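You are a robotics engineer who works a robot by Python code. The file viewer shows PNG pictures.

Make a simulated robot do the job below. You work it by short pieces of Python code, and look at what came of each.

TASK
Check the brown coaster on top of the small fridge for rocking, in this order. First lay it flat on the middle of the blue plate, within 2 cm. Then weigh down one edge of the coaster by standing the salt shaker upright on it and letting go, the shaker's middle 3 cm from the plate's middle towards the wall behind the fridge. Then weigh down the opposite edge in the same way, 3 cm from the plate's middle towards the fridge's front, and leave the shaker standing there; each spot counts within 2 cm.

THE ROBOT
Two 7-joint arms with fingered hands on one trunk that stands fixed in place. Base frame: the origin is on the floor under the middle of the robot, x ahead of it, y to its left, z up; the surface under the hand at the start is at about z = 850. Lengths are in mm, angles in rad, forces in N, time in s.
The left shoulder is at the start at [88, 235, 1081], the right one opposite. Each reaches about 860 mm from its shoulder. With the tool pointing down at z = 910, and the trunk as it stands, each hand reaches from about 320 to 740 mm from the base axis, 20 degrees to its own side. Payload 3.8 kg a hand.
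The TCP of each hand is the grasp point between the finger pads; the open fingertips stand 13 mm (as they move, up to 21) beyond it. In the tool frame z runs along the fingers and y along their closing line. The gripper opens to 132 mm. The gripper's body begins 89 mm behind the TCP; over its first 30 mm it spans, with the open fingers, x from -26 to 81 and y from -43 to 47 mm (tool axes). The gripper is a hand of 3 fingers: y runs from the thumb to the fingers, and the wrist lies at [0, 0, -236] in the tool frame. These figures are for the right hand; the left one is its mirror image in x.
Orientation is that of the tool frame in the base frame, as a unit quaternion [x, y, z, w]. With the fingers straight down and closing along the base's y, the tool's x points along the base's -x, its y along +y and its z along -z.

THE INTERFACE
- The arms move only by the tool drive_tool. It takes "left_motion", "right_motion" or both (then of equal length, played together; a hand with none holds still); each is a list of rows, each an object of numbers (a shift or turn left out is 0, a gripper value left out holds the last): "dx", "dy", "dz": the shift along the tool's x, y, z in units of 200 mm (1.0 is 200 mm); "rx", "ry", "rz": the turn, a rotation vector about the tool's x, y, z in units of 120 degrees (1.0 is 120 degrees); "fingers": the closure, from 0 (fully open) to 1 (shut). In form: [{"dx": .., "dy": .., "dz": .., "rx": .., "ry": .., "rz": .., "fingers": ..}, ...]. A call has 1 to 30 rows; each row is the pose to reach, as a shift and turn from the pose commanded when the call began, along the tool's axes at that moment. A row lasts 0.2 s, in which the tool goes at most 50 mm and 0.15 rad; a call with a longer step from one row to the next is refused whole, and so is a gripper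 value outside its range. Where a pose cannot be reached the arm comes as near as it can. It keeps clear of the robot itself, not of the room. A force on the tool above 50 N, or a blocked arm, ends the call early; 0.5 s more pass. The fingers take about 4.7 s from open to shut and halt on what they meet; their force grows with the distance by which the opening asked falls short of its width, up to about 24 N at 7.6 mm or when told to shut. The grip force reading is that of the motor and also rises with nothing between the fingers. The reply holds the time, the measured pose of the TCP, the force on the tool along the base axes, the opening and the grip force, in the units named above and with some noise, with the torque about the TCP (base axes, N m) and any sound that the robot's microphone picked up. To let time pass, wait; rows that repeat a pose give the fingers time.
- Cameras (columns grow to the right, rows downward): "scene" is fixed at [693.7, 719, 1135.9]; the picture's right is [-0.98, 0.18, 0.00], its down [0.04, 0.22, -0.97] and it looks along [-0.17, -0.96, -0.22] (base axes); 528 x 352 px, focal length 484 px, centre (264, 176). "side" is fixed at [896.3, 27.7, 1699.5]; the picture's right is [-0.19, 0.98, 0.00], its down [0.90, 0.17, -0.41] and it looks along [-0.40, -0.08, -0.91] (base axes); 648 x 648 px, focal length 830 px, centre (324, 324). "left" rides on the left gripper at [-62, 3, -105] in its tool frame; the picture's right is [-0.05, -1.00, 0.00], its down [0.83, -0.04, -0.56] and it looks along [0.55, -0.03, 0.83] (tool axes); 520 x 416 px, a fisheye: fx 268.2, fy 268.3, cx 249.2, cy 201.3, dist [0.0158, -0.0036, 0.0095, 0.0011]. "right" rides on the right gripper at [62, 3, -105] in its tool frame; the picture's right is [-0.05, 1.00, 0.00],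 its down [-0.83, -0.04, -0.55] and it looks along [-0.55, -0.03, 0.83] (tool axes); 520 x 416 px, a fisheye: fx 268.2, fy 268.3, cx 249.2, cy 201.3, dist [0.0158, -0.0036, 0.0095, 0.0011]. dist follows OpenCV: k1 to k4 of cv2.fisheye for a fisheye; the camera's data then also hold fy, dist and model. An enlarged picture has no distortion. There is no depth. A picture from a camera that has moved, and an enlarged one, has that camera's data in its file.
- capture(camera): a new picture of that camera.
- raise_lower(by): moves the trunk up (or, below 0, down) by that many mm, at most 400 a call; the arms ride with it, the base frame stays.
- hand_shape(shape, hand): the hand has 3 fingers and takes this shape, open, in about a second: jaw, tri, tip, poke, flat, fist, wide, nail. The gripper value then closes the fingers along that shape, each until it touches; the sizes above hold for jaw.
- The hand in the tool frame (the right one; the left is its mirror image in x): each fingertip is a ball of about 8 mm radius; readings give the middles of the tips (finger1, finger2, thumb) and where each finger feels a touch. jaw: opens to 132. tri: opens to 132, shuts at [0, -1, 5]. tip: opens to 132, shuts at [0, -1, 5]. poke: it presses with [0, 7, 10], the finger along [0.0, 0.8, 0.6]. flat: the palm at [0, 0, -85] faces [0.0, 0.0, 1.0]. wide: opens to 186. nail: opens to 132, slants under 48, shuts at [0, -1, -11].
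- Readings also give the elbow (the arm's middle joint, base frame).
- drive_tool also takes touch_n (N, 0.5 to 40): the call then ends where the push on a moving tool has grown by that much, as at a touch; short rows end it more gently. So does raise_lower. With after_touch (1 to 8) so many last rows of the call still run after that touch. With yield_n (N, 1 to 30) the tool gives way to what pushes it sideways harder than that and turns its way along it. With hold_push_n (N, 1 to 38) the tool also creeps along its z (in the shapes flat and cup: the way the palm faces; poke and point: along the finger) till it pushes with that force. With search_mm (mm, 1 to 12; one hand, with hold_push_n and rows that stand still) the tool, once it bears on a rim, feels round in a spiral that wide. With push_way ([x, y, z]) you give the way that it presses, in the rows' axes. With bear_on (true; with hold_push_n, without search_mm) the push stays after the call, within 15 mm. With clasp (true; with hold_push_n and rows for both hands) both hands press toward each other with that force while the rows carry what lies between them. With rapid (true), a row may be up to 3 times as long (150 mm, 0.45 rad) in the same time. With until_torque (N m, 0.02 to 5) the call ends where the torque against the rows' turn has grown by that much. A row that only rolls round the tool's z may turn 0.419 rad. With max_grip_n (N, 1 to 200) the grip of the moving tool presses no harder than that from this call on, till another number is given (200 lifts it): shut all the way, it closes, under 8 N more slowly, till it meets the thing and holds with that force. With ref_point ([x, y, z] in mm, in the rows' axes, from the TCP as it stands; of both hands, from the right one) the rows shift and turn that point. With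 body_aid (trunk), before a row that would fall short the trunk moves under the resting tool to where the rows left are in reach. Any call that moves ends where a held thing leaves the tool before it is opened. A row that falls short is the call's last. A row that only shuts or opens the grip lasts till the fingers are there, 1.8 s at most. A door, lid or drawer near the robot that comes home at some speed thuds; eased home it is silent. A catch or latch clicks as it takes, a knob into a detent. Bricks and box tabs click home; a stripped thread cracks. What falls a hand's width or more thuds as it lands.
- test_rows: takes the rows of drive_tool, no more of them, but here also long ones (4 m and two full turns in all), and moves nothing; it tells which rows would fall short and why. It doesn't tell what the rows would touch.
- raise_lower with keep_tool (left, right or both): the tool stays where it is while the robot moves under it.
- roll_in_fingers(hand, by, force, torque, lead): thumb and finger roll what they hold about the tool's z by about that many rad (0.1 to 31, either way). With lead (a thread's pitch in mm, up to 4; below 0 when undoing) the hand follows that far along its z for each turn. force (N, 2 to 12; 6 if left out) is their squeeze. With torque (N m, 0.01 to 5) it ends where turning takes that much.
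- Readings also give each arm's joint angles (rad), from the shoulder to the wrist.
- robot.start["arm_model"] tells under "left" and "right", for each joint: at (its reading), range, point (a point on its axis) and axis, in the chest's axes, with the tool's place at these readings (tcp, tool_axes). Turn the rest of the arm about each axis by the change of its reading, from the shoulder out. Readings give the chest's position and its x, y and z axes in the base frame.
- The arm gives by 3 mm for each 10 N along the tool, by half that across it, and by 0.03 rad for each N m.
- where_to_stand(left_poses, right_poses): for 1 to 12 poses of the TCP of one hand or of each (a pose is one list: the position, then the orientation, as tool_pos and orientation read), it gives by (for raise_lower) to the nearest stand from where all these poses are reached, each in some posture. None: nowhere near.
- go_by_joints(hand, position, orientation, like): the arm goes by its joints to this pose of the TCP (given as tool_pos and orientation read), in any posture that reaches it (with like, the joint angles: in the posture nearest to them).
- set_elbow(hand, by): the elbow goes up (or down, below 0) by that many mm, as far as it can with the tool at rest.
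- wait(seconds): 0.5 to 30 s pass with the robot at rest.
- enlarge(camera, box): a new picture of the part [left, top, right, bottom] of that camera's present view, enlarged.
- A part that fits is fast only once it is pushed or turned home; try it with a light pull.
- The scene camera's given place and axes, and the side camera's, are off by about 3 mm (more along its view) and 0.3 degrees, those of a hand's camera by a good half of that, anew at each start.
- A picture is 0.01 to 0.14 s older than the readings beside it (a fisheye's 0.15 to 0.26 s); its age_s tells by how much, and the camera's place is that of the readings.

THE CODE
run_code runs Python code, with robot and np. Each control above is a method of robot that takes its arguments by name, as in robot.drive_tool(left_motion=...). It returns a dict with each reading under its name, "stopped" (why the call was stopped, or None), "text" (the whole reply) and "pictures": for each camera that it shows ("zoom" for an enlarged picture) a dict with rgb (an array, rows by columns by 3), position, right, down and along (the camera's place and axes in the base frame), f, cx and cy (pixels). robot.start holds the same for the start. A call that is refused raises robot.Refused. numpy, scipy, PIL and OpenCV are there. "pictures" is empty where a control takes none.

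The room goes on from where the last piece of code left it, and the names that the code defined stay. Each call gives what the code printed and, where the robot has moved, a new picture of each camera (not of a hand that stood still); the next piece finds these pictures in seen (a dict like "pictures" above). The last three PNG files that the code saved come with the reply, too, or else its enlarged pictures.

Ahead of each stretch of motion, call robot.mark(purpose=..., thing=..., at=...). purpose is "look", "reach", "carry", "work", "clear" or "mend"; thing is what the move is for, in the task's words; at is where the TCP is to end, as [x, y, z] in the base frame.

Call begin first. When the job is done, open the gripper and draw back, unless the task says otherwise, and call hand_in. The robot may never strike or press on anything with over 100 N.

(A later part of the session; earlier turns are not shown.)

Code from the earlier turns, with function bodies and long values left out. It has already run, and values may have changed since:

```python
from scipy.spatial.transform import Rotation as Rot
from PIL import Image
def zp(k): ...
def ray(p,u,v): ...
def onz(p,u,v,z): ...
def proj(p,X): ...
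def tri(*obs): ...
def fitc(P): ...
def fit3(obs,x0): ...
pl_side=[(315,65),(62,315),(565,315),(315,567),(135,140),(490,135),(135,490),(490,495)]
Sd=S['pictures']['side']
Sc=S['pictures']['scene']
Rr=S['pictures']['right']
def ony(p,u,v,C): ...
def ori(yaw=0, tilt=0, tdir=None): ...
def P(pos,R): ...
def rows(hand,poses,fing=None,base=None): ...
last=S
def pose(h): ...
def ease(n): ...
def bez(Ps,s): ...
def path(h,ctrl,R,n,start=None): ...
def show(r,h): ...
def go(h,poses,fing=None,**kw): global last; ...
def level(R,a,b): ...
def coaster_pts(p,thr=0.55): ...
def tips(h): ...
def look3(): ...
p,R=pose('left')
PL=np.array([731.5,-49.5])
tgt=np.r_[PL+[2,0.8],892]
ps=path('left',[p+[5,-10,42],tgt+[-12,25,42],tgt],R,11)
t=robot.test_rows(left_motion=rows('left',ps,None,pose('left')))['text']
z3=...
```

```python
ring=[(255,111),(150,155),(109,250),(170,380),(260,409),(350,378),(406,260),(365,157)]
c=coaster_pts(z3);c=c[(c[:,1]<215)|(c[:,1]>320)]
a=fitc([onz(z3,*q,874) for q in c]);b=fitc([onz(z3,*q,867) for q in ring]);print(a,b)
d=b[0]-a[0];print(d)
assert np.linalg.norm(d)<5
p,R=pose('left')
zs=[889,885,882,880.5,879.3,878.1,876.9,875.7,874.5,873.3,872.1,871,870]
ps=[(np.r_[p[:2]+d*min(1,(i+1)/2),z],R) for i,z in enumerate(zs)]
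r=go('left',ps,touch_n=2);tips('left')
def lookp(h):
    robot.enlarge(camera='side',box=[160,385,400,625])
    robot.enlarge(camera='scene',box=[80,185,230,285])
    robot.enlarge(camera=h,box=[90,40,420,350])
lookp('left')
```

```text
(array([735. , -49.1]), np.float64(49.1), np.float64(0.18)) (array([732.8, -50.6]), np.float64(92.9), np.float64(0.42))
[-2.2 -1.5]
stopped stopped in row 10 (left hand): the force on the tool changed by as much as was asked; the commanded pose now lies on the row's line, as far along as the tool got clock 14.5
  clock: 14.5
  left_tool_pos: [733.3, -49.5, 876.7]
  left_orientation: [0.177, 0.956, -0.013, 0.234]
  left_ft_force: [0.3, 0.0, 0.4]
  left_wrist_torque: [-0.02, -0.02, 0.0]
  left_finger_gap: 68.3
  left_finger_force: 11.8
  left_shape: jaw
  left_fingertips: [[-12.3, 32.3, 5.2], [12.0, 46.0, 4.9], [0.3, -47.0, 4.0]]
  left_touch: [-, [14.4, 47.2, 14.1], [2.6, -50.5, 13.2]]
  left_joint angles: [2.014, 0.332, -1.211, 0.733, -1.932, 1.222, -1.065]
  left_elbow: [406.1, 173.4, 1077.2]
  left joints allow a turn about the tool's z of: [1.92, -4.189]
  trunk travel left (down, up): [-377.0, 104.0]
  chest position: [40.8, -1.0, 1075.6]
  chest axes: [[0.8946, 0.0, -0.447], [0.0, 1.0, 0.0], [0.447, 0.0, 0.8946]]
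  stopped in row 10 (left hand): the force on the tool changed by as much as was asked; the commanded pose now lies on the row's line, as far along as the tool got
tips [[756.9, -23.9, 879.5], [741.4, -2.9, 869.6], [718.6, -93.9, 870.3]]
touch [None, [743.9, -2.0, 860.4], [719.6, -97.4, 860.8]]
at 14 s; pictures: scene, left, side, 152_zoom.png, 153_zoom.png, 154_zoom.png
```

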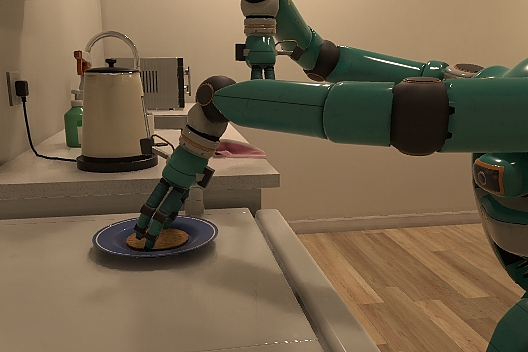

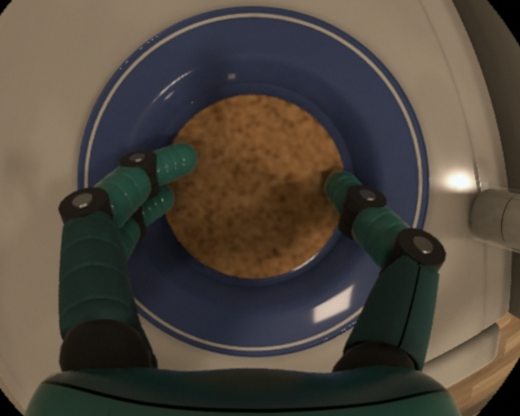

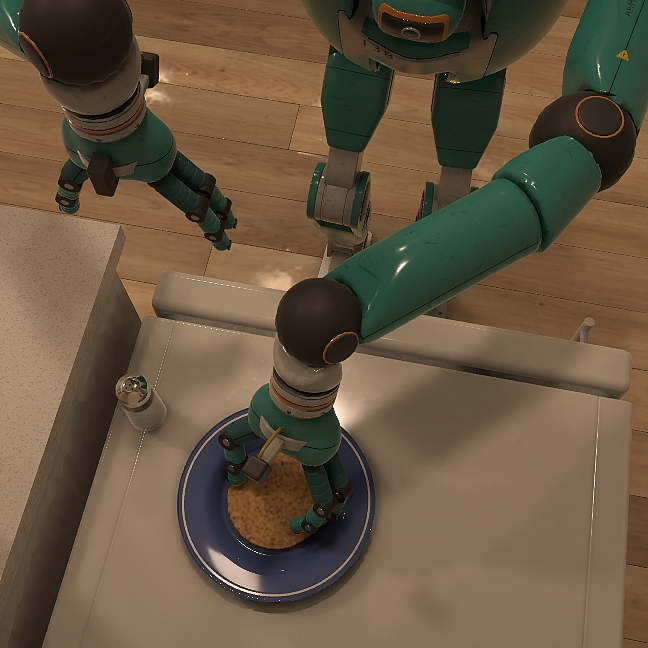

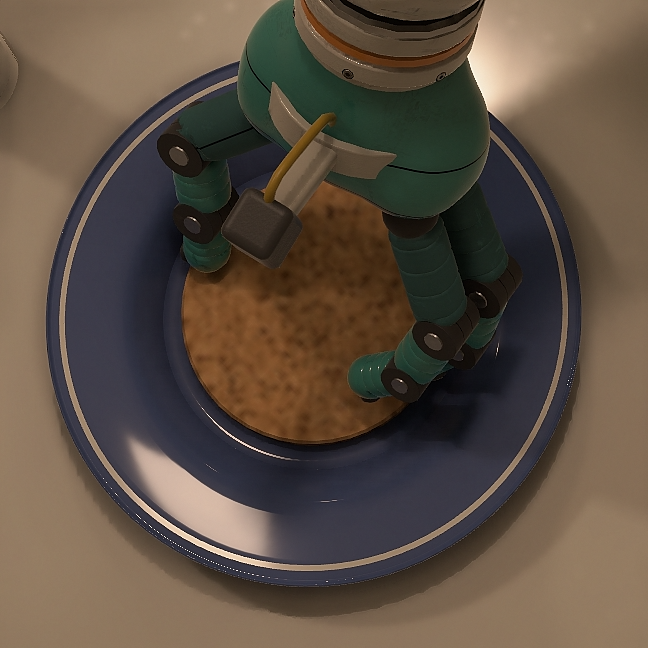

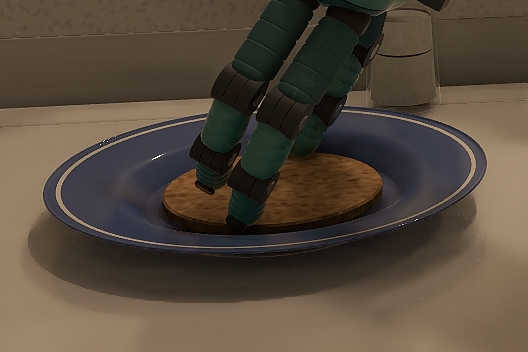

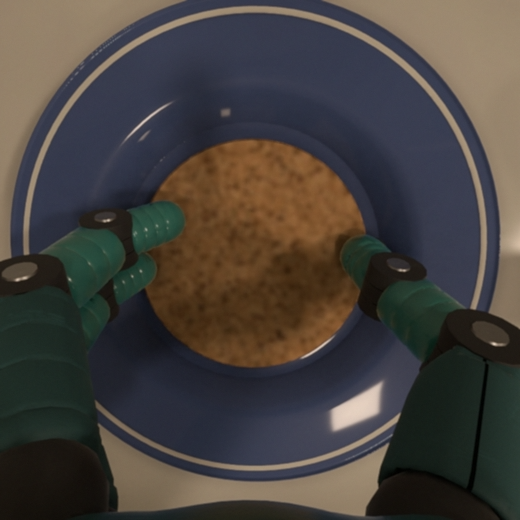

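```python
p,R=pose('left')
home=np.array([570,190,985.])
robot.mark(purpose='clear',thing='brown coaster',at=home.tolist())
r=go('left',[(p,R)],[0.28]);tips('left')
ft=np.array(last['left_fingertips'])
if ft[1,1]-ft[2,1]>96 and last['left_finger_force']<2:
    ps=path('left',[p+[0,0,75],p+[-50,60,108],home],R,11)
    r=go('left',ps)
    zs=robot.enlarge(camera='side',box=[160,385,400,625])['pictures']['zoom']
    zc=robot.enlarge(camera='scene',box=[80,185,230,285])['pictures']['zoom']
```

```text
stopped None clock 15.8
  clock: 15.8
  left_tool_pos: [733.4, -49.4, 876.7]
  left_orientation: [0.177, 0.956, -0.013, 0.234]
  left_ft_force: [0.7, 1.1, -0.1]
  left_mean force: [-0.16, 0.26, 0.77]
  left_wrist_torque: [-0.01, 0.02, 0.0]
  left_finger_gap: 94.8
  left_finger_force: 0.0
  left_shape: jaw
  left_fingertips: [[-11.6, 54.8, 4.4], [11.4, 54.8, 5.5], [0.0, -57.6, 3.3]]
  left_touch: [-, -, [4.7, -63.0, 13.3]]
  left_joint angles: [2.014, 0.332, -1.211, 0.733, -1.932, 1.222, -1.065]
  left_elbow: [402.5, 171.9, 1082.0]
  left joints allow a turn about the tool's z of: [1.92, -4.189]
  trunk travel left (down, up): [-377.0, 104.0]
  chest position: [40.9, -1.0, 1075.6]
  chest axes: [[0.8945, 0.0, -0.447], [0.0, 1.0, 0.0], [0.447, 0.0, 0.8945]]
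tips [[763.8, -2.4, 881.2], [745.3, 5.1, 869.8], [715.0, -103.7, 870.4]]
touch [None, None, [713.7, -108.3, 859.1]]
Traceback (most recent call last):
  File "code21", line 9, in <module>
    r=go('left',ps)
  File "code10", line 19, in go
    r=robot.drive_tool(**{h+'_motion':rows(h,poses,fing,pose(h))},**kw); last=r; show(r,h); return r
Refused: row 7 steps farther than a row can; nothing moved
at 16 s; pictures: scene, left, side
```

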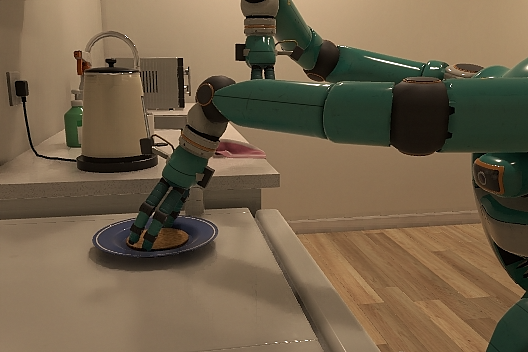

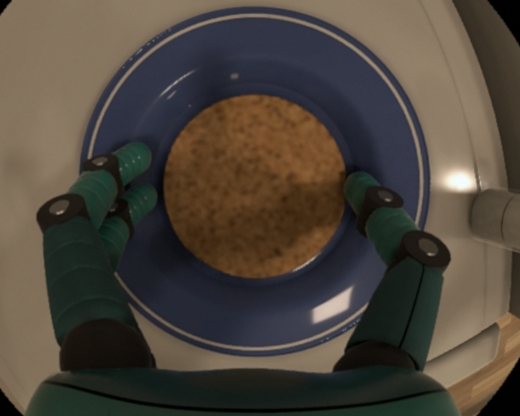

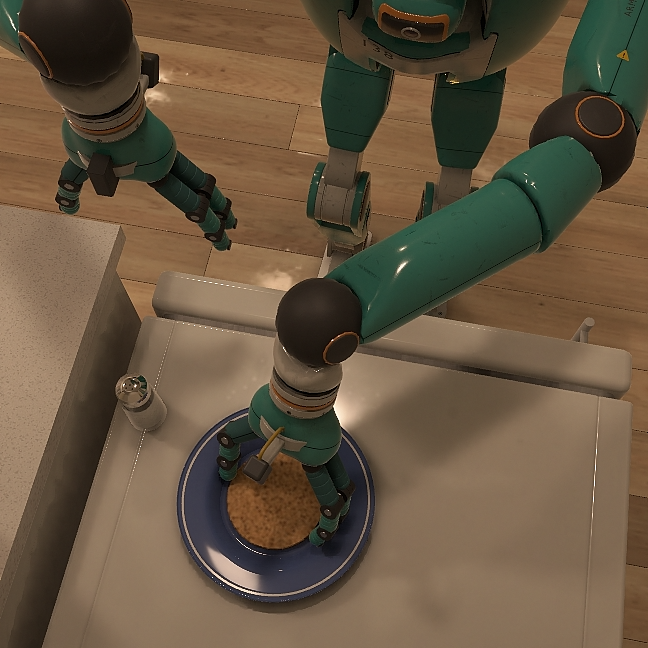

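```python
zl=robot.enlarge(camera='left',box=[440,170,520,270])['pictures']['zoom']
p,R=pose('left')
ps=path('left',[p+[0,0,75],p+[-70,100,108],home],R,13)
r=go('left',ps)
zs=robot.enlarge(camera='side',box=[160,385,400,625])['pictures']['zoom']
zc=robot.enlarge(camera='scene',box=[80,185,230,285])['pictures']['zoom']
print(onz(zp('side_sh'),235,207,937)+[1,3.6,0],onz(zp('r_sh'),266,385,937))
```

```text
stopped None clock 18.7
  clock: 18.7
  left_tool_pos: [566.8, 187.7, 983.8]
  left_orientation: [0.177, 0.956, -0.012, 0.234]
  left_ft_force: [0.9, -0.4, 0.1]
  left_wrist_torque: [0.0, 0.0, 0.01]
  left_finger_gap: 95.3
  left_finger_force: 0.1
  left_shape: jaw
  left_fingertips: [[-11.6, 54.8, 4.4], [11.8, 56.3, 4.8], [-0.3, -56.9, 4.2]]
  left_joint angles: [1.862, 1.312, -1.0, 1.969, -1.712, 1.461, -0.826]
  left_elbow: [312.4, 461.0, 1128.4]
  left joints allow a turn about the tool's z of: [2.094, -3.84]
  trunk travel left (down, up): [-377.0, 104.0]
  chest position: [40.8, -1.0, 1075.6]
  chest axes: [[0.8945, 0.0, -0.447], [0.0, 1.0, 0.0], [0.447, 0.0, 0.8945]]
[ 664.55044062 -206.63835039  937.        ] [ 670.53131177 -205.96659673  937.        ]
at 19 s; pictures: scene, left, side, 159_zoom.png, 161_zoom.png, 162_zoom.png
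```

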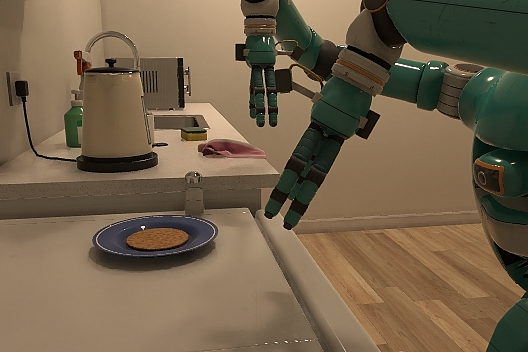

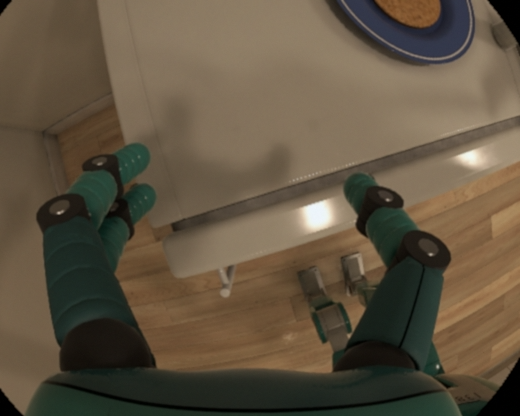

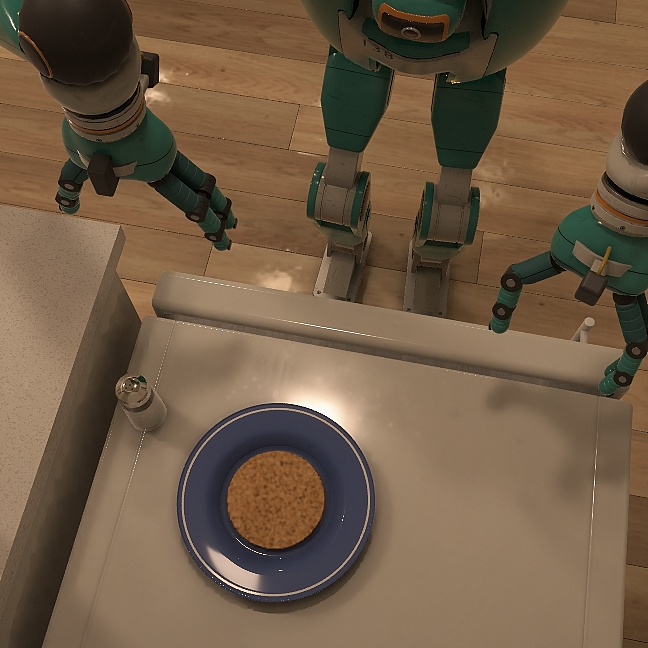

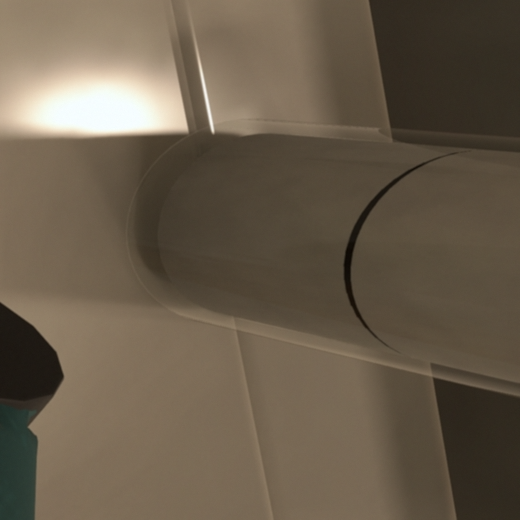

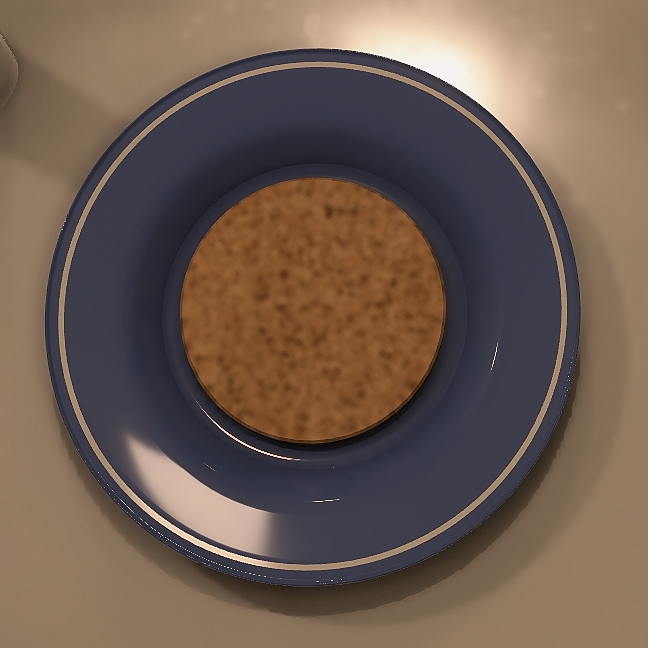

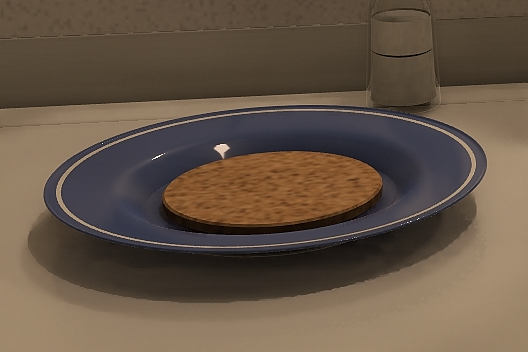

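```python
c=coaster_pts(zs);print('coaster',fitc([onz(zs,*q,860) for q in c]),'plate',fitc([onz(zs,q[0]-1,q[1],871) for q in pl_side]))
Rs=ori(8,42);zt=Rs.apply([0,0,1.])
SH=np.array([665.5,-207,893.]);Gs=SH-5*zt
pre=Gs-55*zt
ps=path('right',[pre-40*zt,pre],Rs,10)
allp=ps+[(Gs,Rs),(Gs+[0,0,50],Rs),(np.array([762,-50,940])-5*zt,Rs),(np.array([762,-50,905])-5*zt,Rs),(np.array([702,-50,905])-5*zt,Rs)]
t=robot.test_rows(right_motion=rows('right',allp,None,pose('right')))['text'];print(t)
if t.startswith('every'):
    robot.mark(purpose='reach',thing='salt shaker',at=Gs.tolist())
    r=go('right',ps,np.linspace(0.04,0.40,10));tips('right')
    z1=robot.enlarge(camera='right',box=[130,40,390,300])['pictures']['zoom']
    z2=robot.enlarge(camera='side',box=[60,290,240,470])['pictures']['zoom']
```

```text
coaster (array([729.4, -54.5]), np.float64(49.5), np.float64(0.22)) plate (array([730.2, -53.5]), np.float64(92.9), np.float64(0.79))
every row is in reach
right fingertips at the last pose, as now bent (base frame): [[683.0, 23.0, 896.0], [700.0, 25.0, 912.0], [712.0, -124.0, 905.0]]
stopped None clock 21.1
  clock: 21.1
  right_tool_pos: [624.5, -211.5, 938.1]
  right_orientation: [-0.068, 0.931, 0.025, 0.357]
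  right_ft_force: [-0.2, 0.8, -0.2]
  right_wrist_torque: [-0.01, 0.0, 0.0]
  right_finger_gap: 83.3
  right_finger_force: 7.2
  right_shape: jaw
  right_fingertips: [[12.3, 47.7, 4.4], [-12.2, 48.4, 5.3], [-0.2, -50.4, 3.6]]
  right_joint angles: [1.724, 1.356, -1.107, 2.007, -2.096, 1.164, 2.615]
  right_elbow: [295.0, -482.5, 1106.5]
  right joints allow a turn about the tool's z of: [0.349, -6.109]
  trunk travel left (down, up): [-377.0, 104.0]
  chest position: [39.9, 0.6, 1077.6]
  chest axes: [[0.8954, 0.0, -0.4453], [0.0, 1.0, 0.0], [0.4453, 0.0, 0.8954]]
tips [[611.5, -165.2, 926.5], [630.0, -161.8, 942.2], [634.3, -261.0, 935.7]]
at 21 s; pictures: scene, right, side, 166_zoom.png, 167_zoom.png
```

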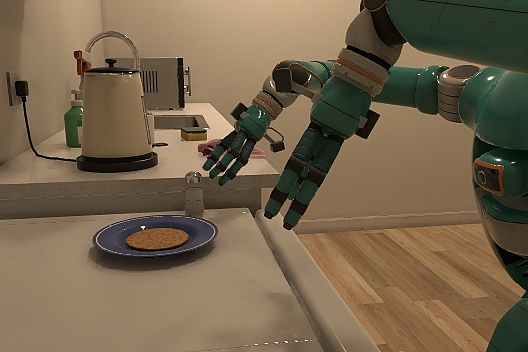

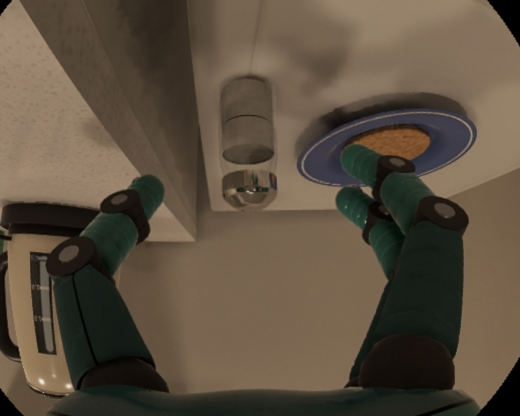

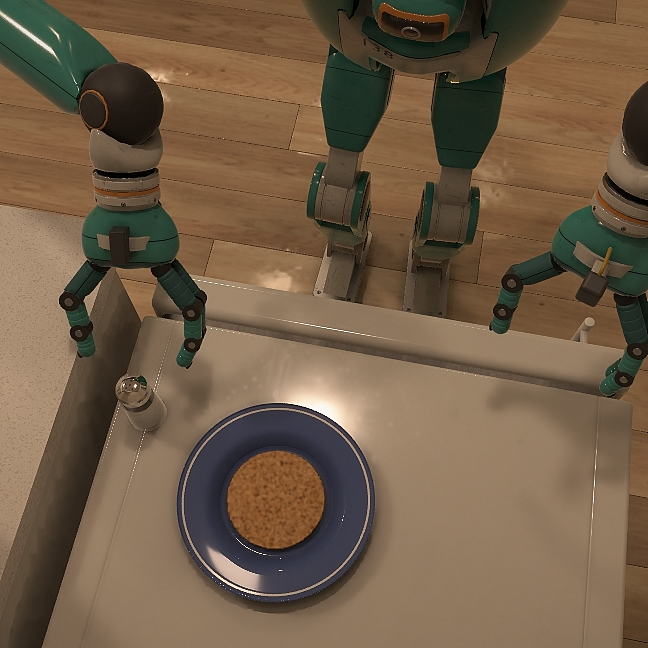

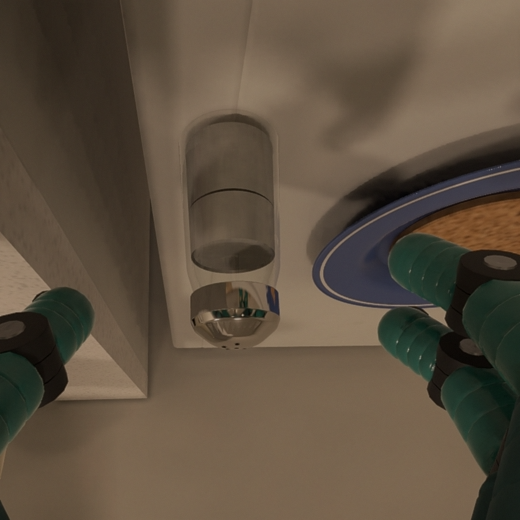

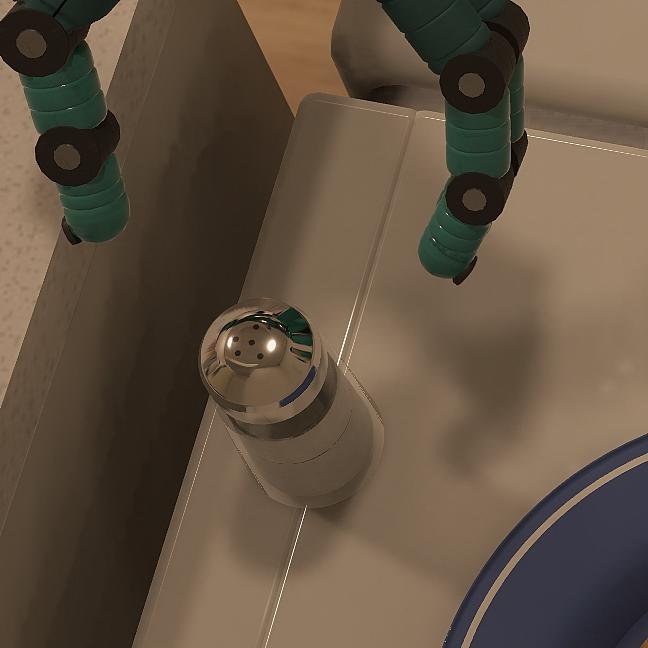

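```python
print('corner',tri((Sd,121,226),(Sc,280,173),(Rr,163,60)))
for z in (895,900,905): print([onz(Sd,*q,z).round(1) for q in [(121,226),(60,400),(0,578)]])
print('knuckles',onz(z2,0,40,968),onz(z2,36,155,953),onz(z2,63,228,933))
print('thumb tip',tri((z2,100,213),(z1,63,318)),'f2',tri((z2,446,250),(z1,406,335)))
print('top',tri((z2,251,342),(z1,235,347)),tri((zp('r_sh'),266,385),(z1,235,347)))
p,R=pose('right');print(R.inv().apply(tri((z2,100,213),(z1,63,318))[0]-p),R.inv().apply(tri((z2,446,250),(z1,406,335))[0]-p))
print(proj(z1,[[665.5,-207,937],[665.5,-207,849],[645,-207,849]]))
```

```text
corner (array([ 479.28811709, -279.76171424,  910.01377587]), [np.float64(1.2131503835787976), np.float64(1.5082470504426928), np.float64(1.823248123998807)])
[array([ 470.7, -286.9,  895. ]), array([ 679.8, -288.7,  895. ]), array([ 857.8, -288. ,  895. ])]
[array([ 473.4, -284.9,  900. ]), array([ 681.2, -286.7,  900. ]), array([ 858. , -286.1,  900. ])]
[array([ 476., -283.,  905.]), array([ 682.5, -284.8,  905. ]), array([ 858.3, -284.1,  905. ])]
knuckles [ 602.3050891  -292.32712212  968.        ] [ 627.57698074 -278.23351489  953.        ] [ 639.99706544 -272.21221546  933.        ]
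thumb tip (array([ 635.29074292, -261.52999204,  937.20374624]), [np.float64(0.3897316040735833), np.float64(0.38973160407353274)]) f2 (array([ 629.13446595, -161.57681063,  944.8488383 ]), [np.float64(2.299288089446219), np.float64(2.2992880894462173)])
top (array([ 664.33669466, -208.21922129,  940.28419896]), [np.float64(1.1593946164301439), np.float64(1.1593946164300661)]) (array([ 668.82023882, -206.25258688,  938.91680775]), [np.float64(0.31401014990446113), np.float64(0.3140101499043517)])
[ -1.89521914 -51.0624369    3.04617613] [-13.35408157  48.71540839   2.7977529 ]
[[234.65060752 339.95821114]
 [227.68179875 139.1601699 ]
 [232.66228639 102.57094969]]
at 21 s; pictures: none, as the robot has not moved
```

```python
Rs=ori(3,42);zt=Rs.apply([0,0,1.])
SH=np.array([665.5,-207,894.]);Gs=SH-Rs.apply([0,-1,4.5])
ps=path('right',[Gs],Rs,6)
robot.mark(purpose='reach',thing='salt shaker',at=Gs.tolist())
r=go('right',ps,[0.45,0.5,0.54,0.54,0.54,0.54]);tips('right');print(Gs)
z1=robot.enlarge(camera='right',box=[130,60,390,320])['pictures']['zoom']
z2=robot.enlarge(camera='side',box=[60,290,240,470])['pictures']['zoom']
z3=robot.enlarge(camera='scene',box=[150,155,255,225])['pictures']['zoom']
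```

```text
stopped None clock 22.7
  clock: 22.7
  right_tool_pos: [663.5, -207.7, 895.1]
  right_orientation: [-0.022, 0.934, 0.009, 0.356]
  right_ft_force: [-0.8, 0.8, 0.3]
  right_wrist_torque: [-0.05, 0.0, -0.01]
  right_finger_gap: 60.3
  right_finger_force: 0.1
  right_shape: jaw
  right_fingertips: [[12.4, 37.4, 5.6], [-12.8, 38.4, 5.2], [-0.2, -39.4, 4.1]]
  right_joint angles: [1.709, 1.222, -1.173, 1.852, -2.213, 1.161, 2.698]
  right_elbow: [325.3, -453.2, 1083.2]
  right joints allow a turn about the tool's z of: [0.349, -6.283]
  trunk travel left (down, up): [-377.0, 104.0]
  chest position: [41.8, 0.1, 1076.5]
  chest axes: [[0.8949, 0.0, -0.4463], [0.0, 1.0, 0.0], [0.4463, 0.0, 0.8949]]
tips [[656.2, -170.6, 882.7], [674.7, -168.7, 899.8], [668.2, -246.9, 892.1]]
[ 662.44070291 -206.15895862  897.34415171]
at 23 s; pictures: scene, right, side, 170_zoom.png, 171_zoom.png, 172_zoom.png
```

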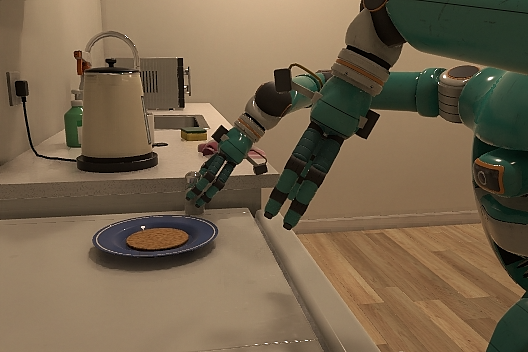

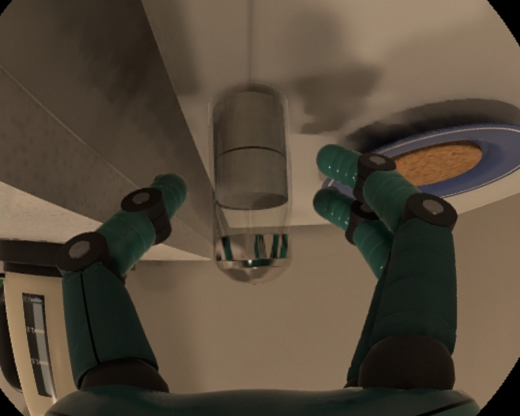

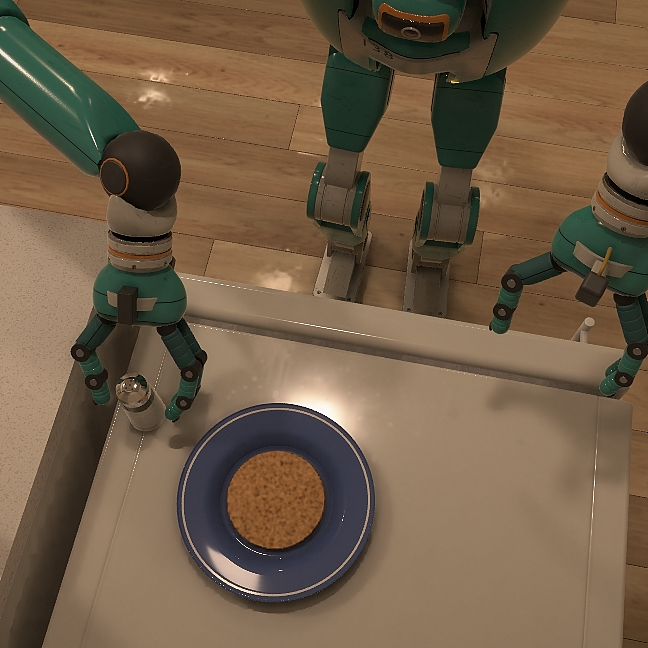

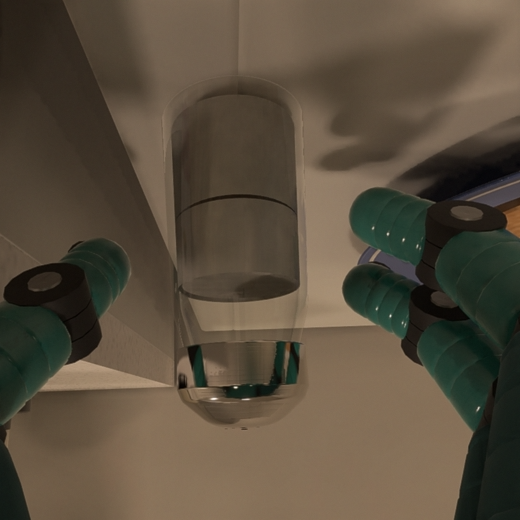

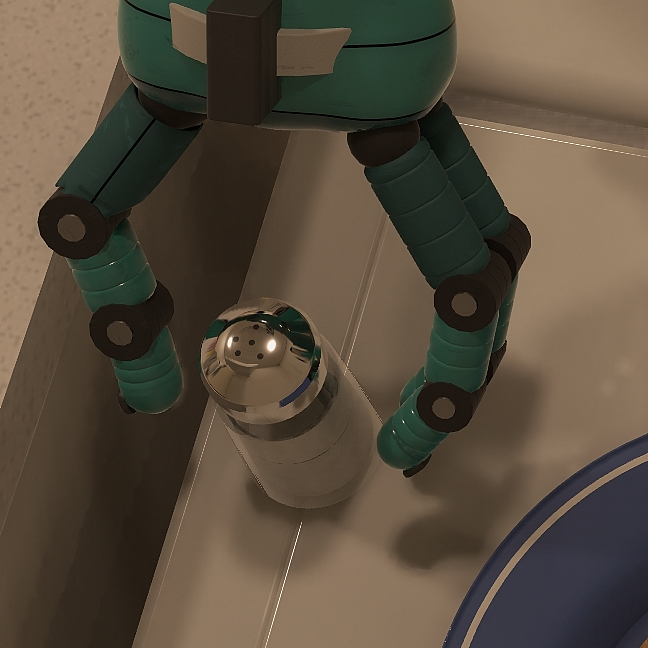

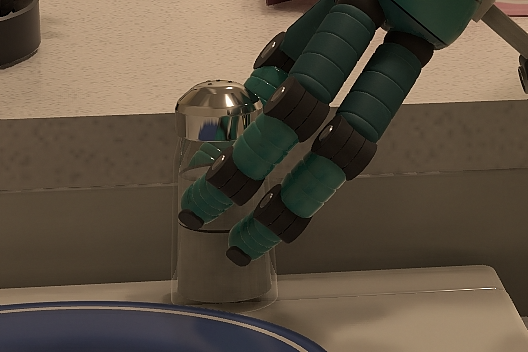

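```python
p,R=pose('right')
r=go('right',[(p,R)],[0.85],max_grip_n=10);tips('right')
z1=robot.enlarge(camera='right',box=[130,60,390,320])['pictures']['zoom']
z2=robot.enlarge(camera='side',box=[60,290,240,470])['pictures']['zoom']
z3=robot.enlarge(camera='scene',box=[150,155,255,225])['pictures']['zoom']
```

```text
stopped None clock 24.0
  clock: 24.0
  right_tool_pos: [663.3, -207.7, 895.3]
  right_orientation: [-0.022, 0.934, 0.008, 0.357]
  right_ft_force: [0.4, 0.8, -0.1]
  right_mean force: [0.01, -0.23, 0.17]
  right_wrist_torque: [-0.03, 0.0, 0.04]
  right_finger_gap: 32.1
  right_finger_force: 10.0
  right_shape: jaw
  right_fingertips: [[11.7, 24.9, 5.5], [-11.9, 22.8, 4.6], [0.1, -23.2, 4.5]]
  right_touch: [[10.9, 19.0, 4.6], [-10.1, 17.2, 4.0], [1.1, -17.7, 4.4]]
  right_joint angles: [1.709, 1.222, -1.173, 1.852, -2.213, 1.159, 2.698]
  right_elbow: [325.3, -453.2, 1083.2]
  right joints allow a turn about the tool's z of: [0.349, -6.283]
  trunk travel left (down, up): [-377.0, 104.0]
  chest position: [41.7, 0.1, 1076.5]
  chest axes: [[0.8949, 0.0, -0.4462], [0.0, 1.0, 0.0], [0.4462, 0.0, 0.8949]]
tips [[657.1, -183.1, 883.4], [674.2, -184.4, 899.8], [667.3, -230.7, 891.9]]
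touch [[657.4, -189.0, 884.6], [672.7, -190.0, 899.0], [666.2, -225.3, 891.3]]
at 24 s; pictures: scene, right, side, 175_zoom.png, 176_zoom.png, 177_zoom.png
```

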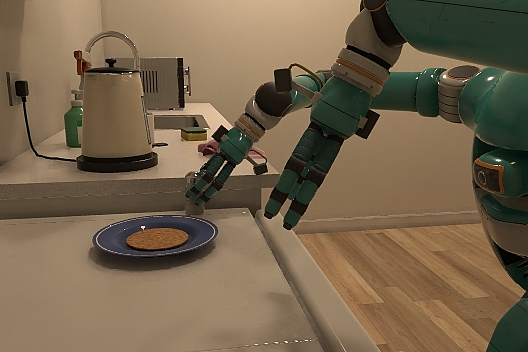

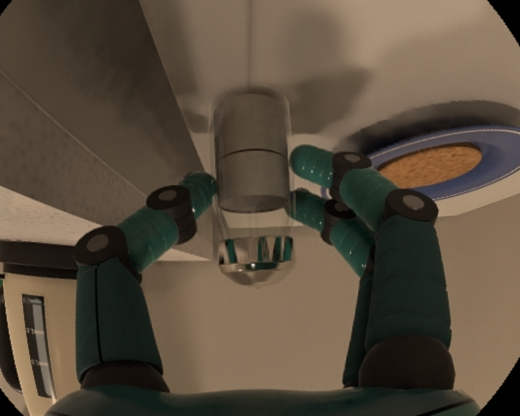

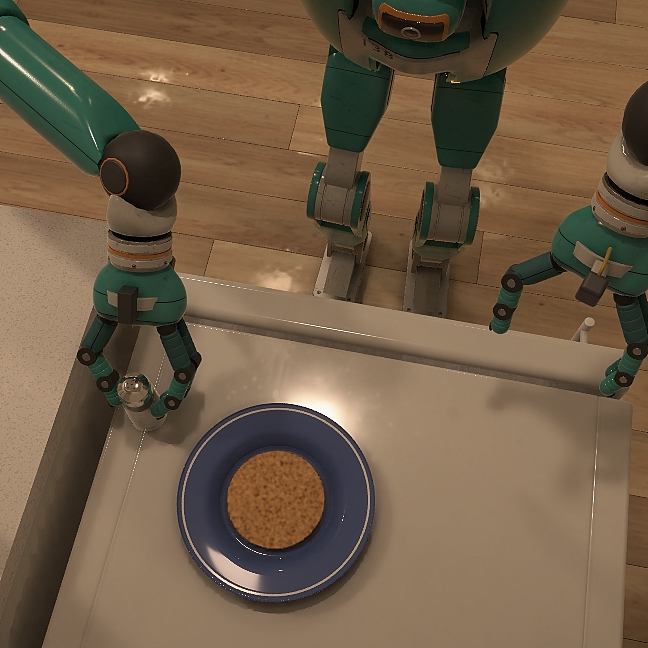

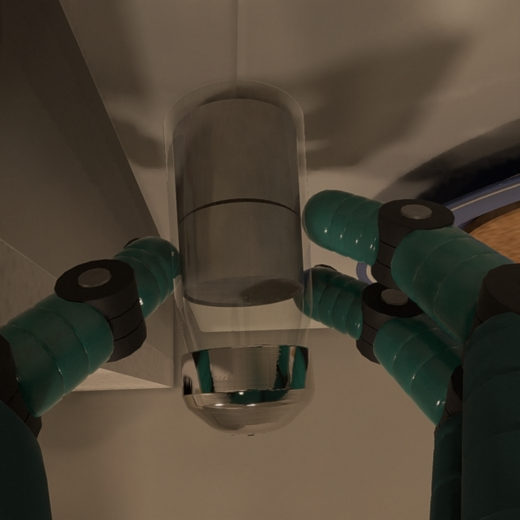

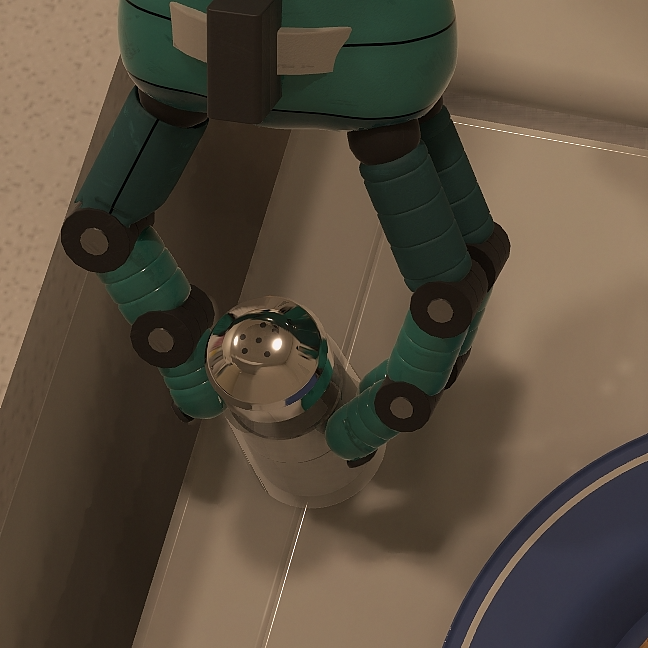

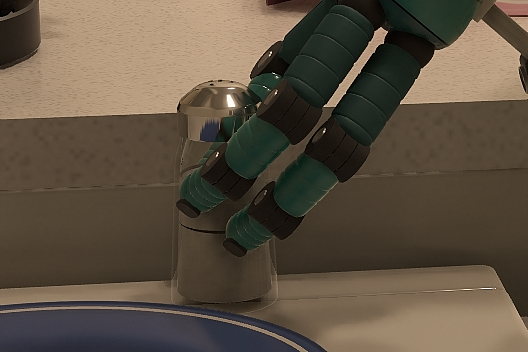

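```python
p,R=pose('right')
b_tool=R.inv().apply(np.array([665.5,-207.2,849.])-p)   # shaker's base centre in the tool frame
PLc=np.array([731.5,-50.3]);A=PLc+[30,0];B=PLc-[30,0]
Rp=Rot.from_euler('z',6,degrees=True)*R
tgt=np.r_[A,872]-Rp.apply(b_tool)
ps=path('right',[p+[0,4,68],tgt+[-14,-22,52],tgt],Rp,12)
for q,rr in ps:
    b=q+rr.apply(b_tool);print(b.round(0),round(np.linalg.norm(b[:2]-PLc)))
t=robot.test_rows(right_motion=rows('right',ps,None,pose('right')))['text'];print(t)
def looks():
    global z1,z2,z3
    z1=robot.enlarge(camera='right',box=[130,60,390,320])['pictures']['zoom']
    z2=robot.enlarge(camera='side',box=[185,420,365,600])['pictures']['zoom']
    z3=robot.enlarge(camera='scene',box=[90,175,210,255])['pictures']['zoom']
if t.startswith('every'):
    robot.mark(purpose='carry',thing='salt shaker',at=(tgt-[0,0,10]).tolist())
    r=go('right',ps);tips('right');looks()
```

```text
[ 666. -207.  852.] 170
[ 667. -205.  862.] 168
[ 670. -198.  875.] 160
[ 679. -184.  889.] 144
[ 692. -162.  900.] 119
[ 708. -135.  906.] 88
[ 726. -108.  905.] 58
[741. -84. 900.] 34
[751. -66. 891.] 26
[758. -56. 882.] 27
[761. -52. 875.] 29
[762. -50. 872.] 30
every row is in reach
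right fingertips at the last pose, as now bent (base frame): [[750.0, -26.0, 908.0], [768.0, -26.0, 924.0], [766.0, -73.0, 917.0]]
stopped None clock 26.7
  clock: 26.7
  right_tool_pos: [760.6, -50.5, 919.5]
  right_orientation: [-0.071, 0.93, 0.027, 0.359]
  right_ft_force: [0.1, 1.2, -1.0]
  right_wrist_torque: [-0.01, 0.01, -0.01]
  right_finger_gap: 32.1
  right_finger_force: 9.7
  right_shape: jaw
  right_fingertips: [[11.7, 24.9, 5.5], [-11.9, 22.8, 4.6], [0.1, -23.2, 4.5]]
  right_touch: [[9.6, 20.0, 6.6], [-9.4, 17.2, 3.8], [0.9, -18.3, 4.1]]
  right_joint angles: [1.923, 0.703, -1.215, 1.232, -2.162, 1.126, 2.482]
  right_elbow: [404.6, -296.3, 1079.0]
  right joints allow a turn about the tool's z of: [1.047, -5.585]
  trunk travel left (down, up): [-377.0, 104.0]
  chest position: [42.0, 0.2, 1076.0]
  chest axes: [[0.8944, -0.0001, -0.4472], [0.0, 1.0, -0.0001], [0.4472, 0.0001, 0.8944]]
tips [[751.9, -26.6, 907.5], [768.9, -26.2, 924.1], [767.0, -73.0, 916.1]]
touch [[754.9, -31.1, 908.1], [767.4, -32.1, 923.0], [765.4, -68.3, 915.9]]
at 27 s; pictures: scene, right, side, 181_zoom.png, 182_zoom.png, 183_zoom.png
```

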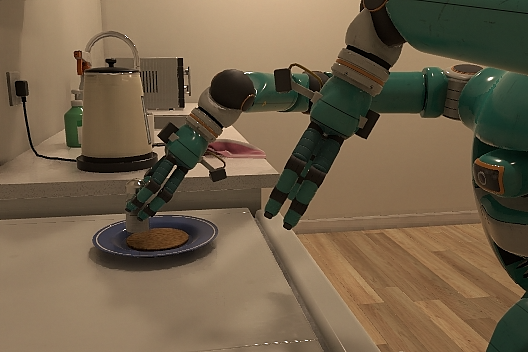

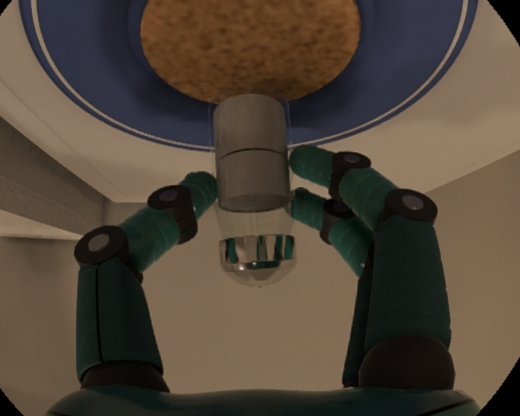

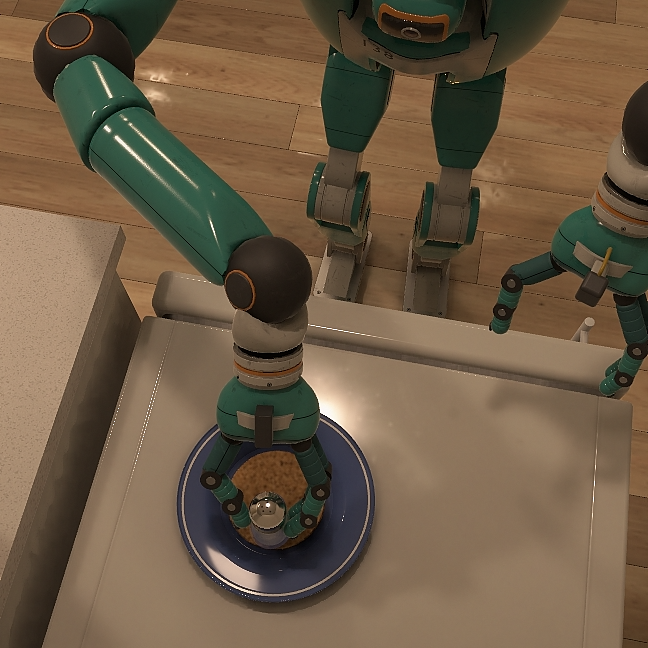

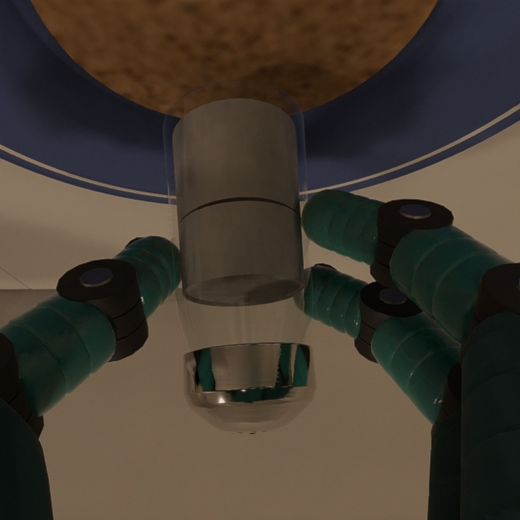

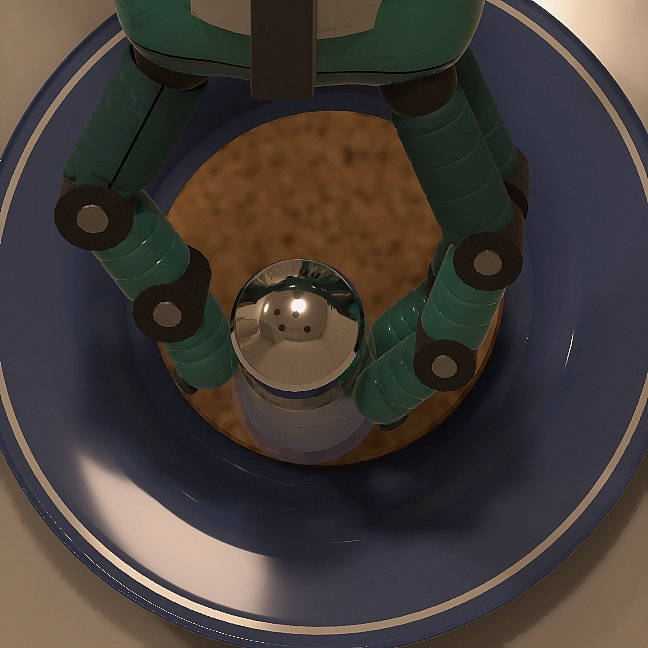

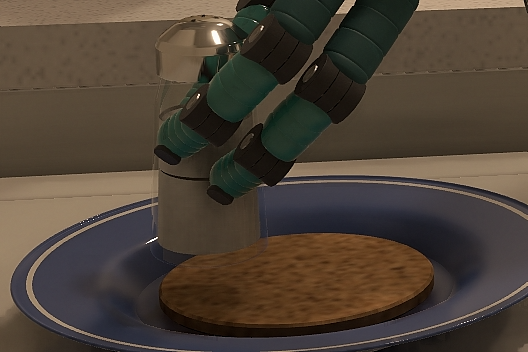

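```python
top=onz(z2,295,316,961);print('top rel plate',top[:2]-[730.2,-53.5])
bs=fitc([onz(z2,*q,874) for q in [(234,395),(247,436),(275,458),(305,464),(340,454),(365,430)]]);print('base',bs,bs[0]-[730.2,-53.5])
print('scene base',ony(z3,210,243,np.array([762,-53,873.])),'top',ony(z3,201,16,np.array([762,-53,961.])))
p,R=pose('right');b=p+R.apply(b_tool);print(b)
d=A-b[:2]+[-0.5,0];print(d)
assert np.linalg.norm(top[:2]-[760.2,-53.5])<7
hs=[-3,-6,-8,-9.2,-10.4,-11.6,-12.8,-14,-15.2,-16.4]
ps=[(p+np.r_[d*min(1,(i+1)/2),h],R) for i,h in enumerate(hs)]
r=go('right',ps,touch_n=2);tips('right');looks()
```

```text
top rel plate [28.39556184  2.82166029]
base (array([761.7, -52.7]), np.float64(19.5), np.float64(0.06)) [31.5  0.8]
scene base [762.76717492 -52.93212688 874.87436025] top [761.07537415 -53.08180304 960.95992751]
[763.03600897 -49.72519286 873.21560161]
[-2.03600897 -0.57480714]
stopped stopped in row 9 (right hand): the force on the tool changed by as much as was asked; the commanded pose now lies on the row's line, as far along as the tool got clock 29.0
  clock: 29.0
  right_tool_pos: [757.4, -50.1, 909.4]
  right_orientation: [-0.07, 0.93, 0.027, 0.36]
  right_ft_force: [-0.6, 0.0, 1.9]
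  right_wrist_torque: [0.01, 0.0, 0.0]
  right_finger_gap: 32.1
  right_finger_force: 9.7
  right_shape: jaw
  right_fingertips: [[11.7, 24.9, 5.5], [-11.9, 22.8, 4.6], [0.1, -23.2, 4.5]]
  right_touch: [[10.6, 19.5, 6.3], [-10.4, 17.2, 3.8], [0.6, -17.7, 4.3]]
  right_joint angles: [1.902, 0.705, -1.218, 1.246, -2.182, 1.114, 2.499]
  right_elbow: [402.4, -299.4, 1073.7]
  right joints allow a turn about the tool's z of: [0.873, -5.585]
  trunk travel left (down, up): [-377.0, 104.0]
  chest position: [41.8, 0.1, 1076.0]
  chest axes: [[0.8946, 0.0, -0.4469], [0.0, 1.0, 0.0], [0.4469, 0.0, 0.8946]]
  stopped in row 9 (right hand): the force on the tool changed by as much as was asked; the commanded pose now lies on the row's line, as far along as the tool got
tips [[748.8, -26.2, 897.5], [765.8, -25.8, 914.0], [763.8, -72.6, 906.0]]
touch [[750.9, -31.4, 897.6], [765.0, -31.6, 913.6], [762.5, -67.2, 905.8]]
at 29 s; pictures: scene, right, side, 186_zoom.png, 187_zoom.png, 188_zoom.png
```

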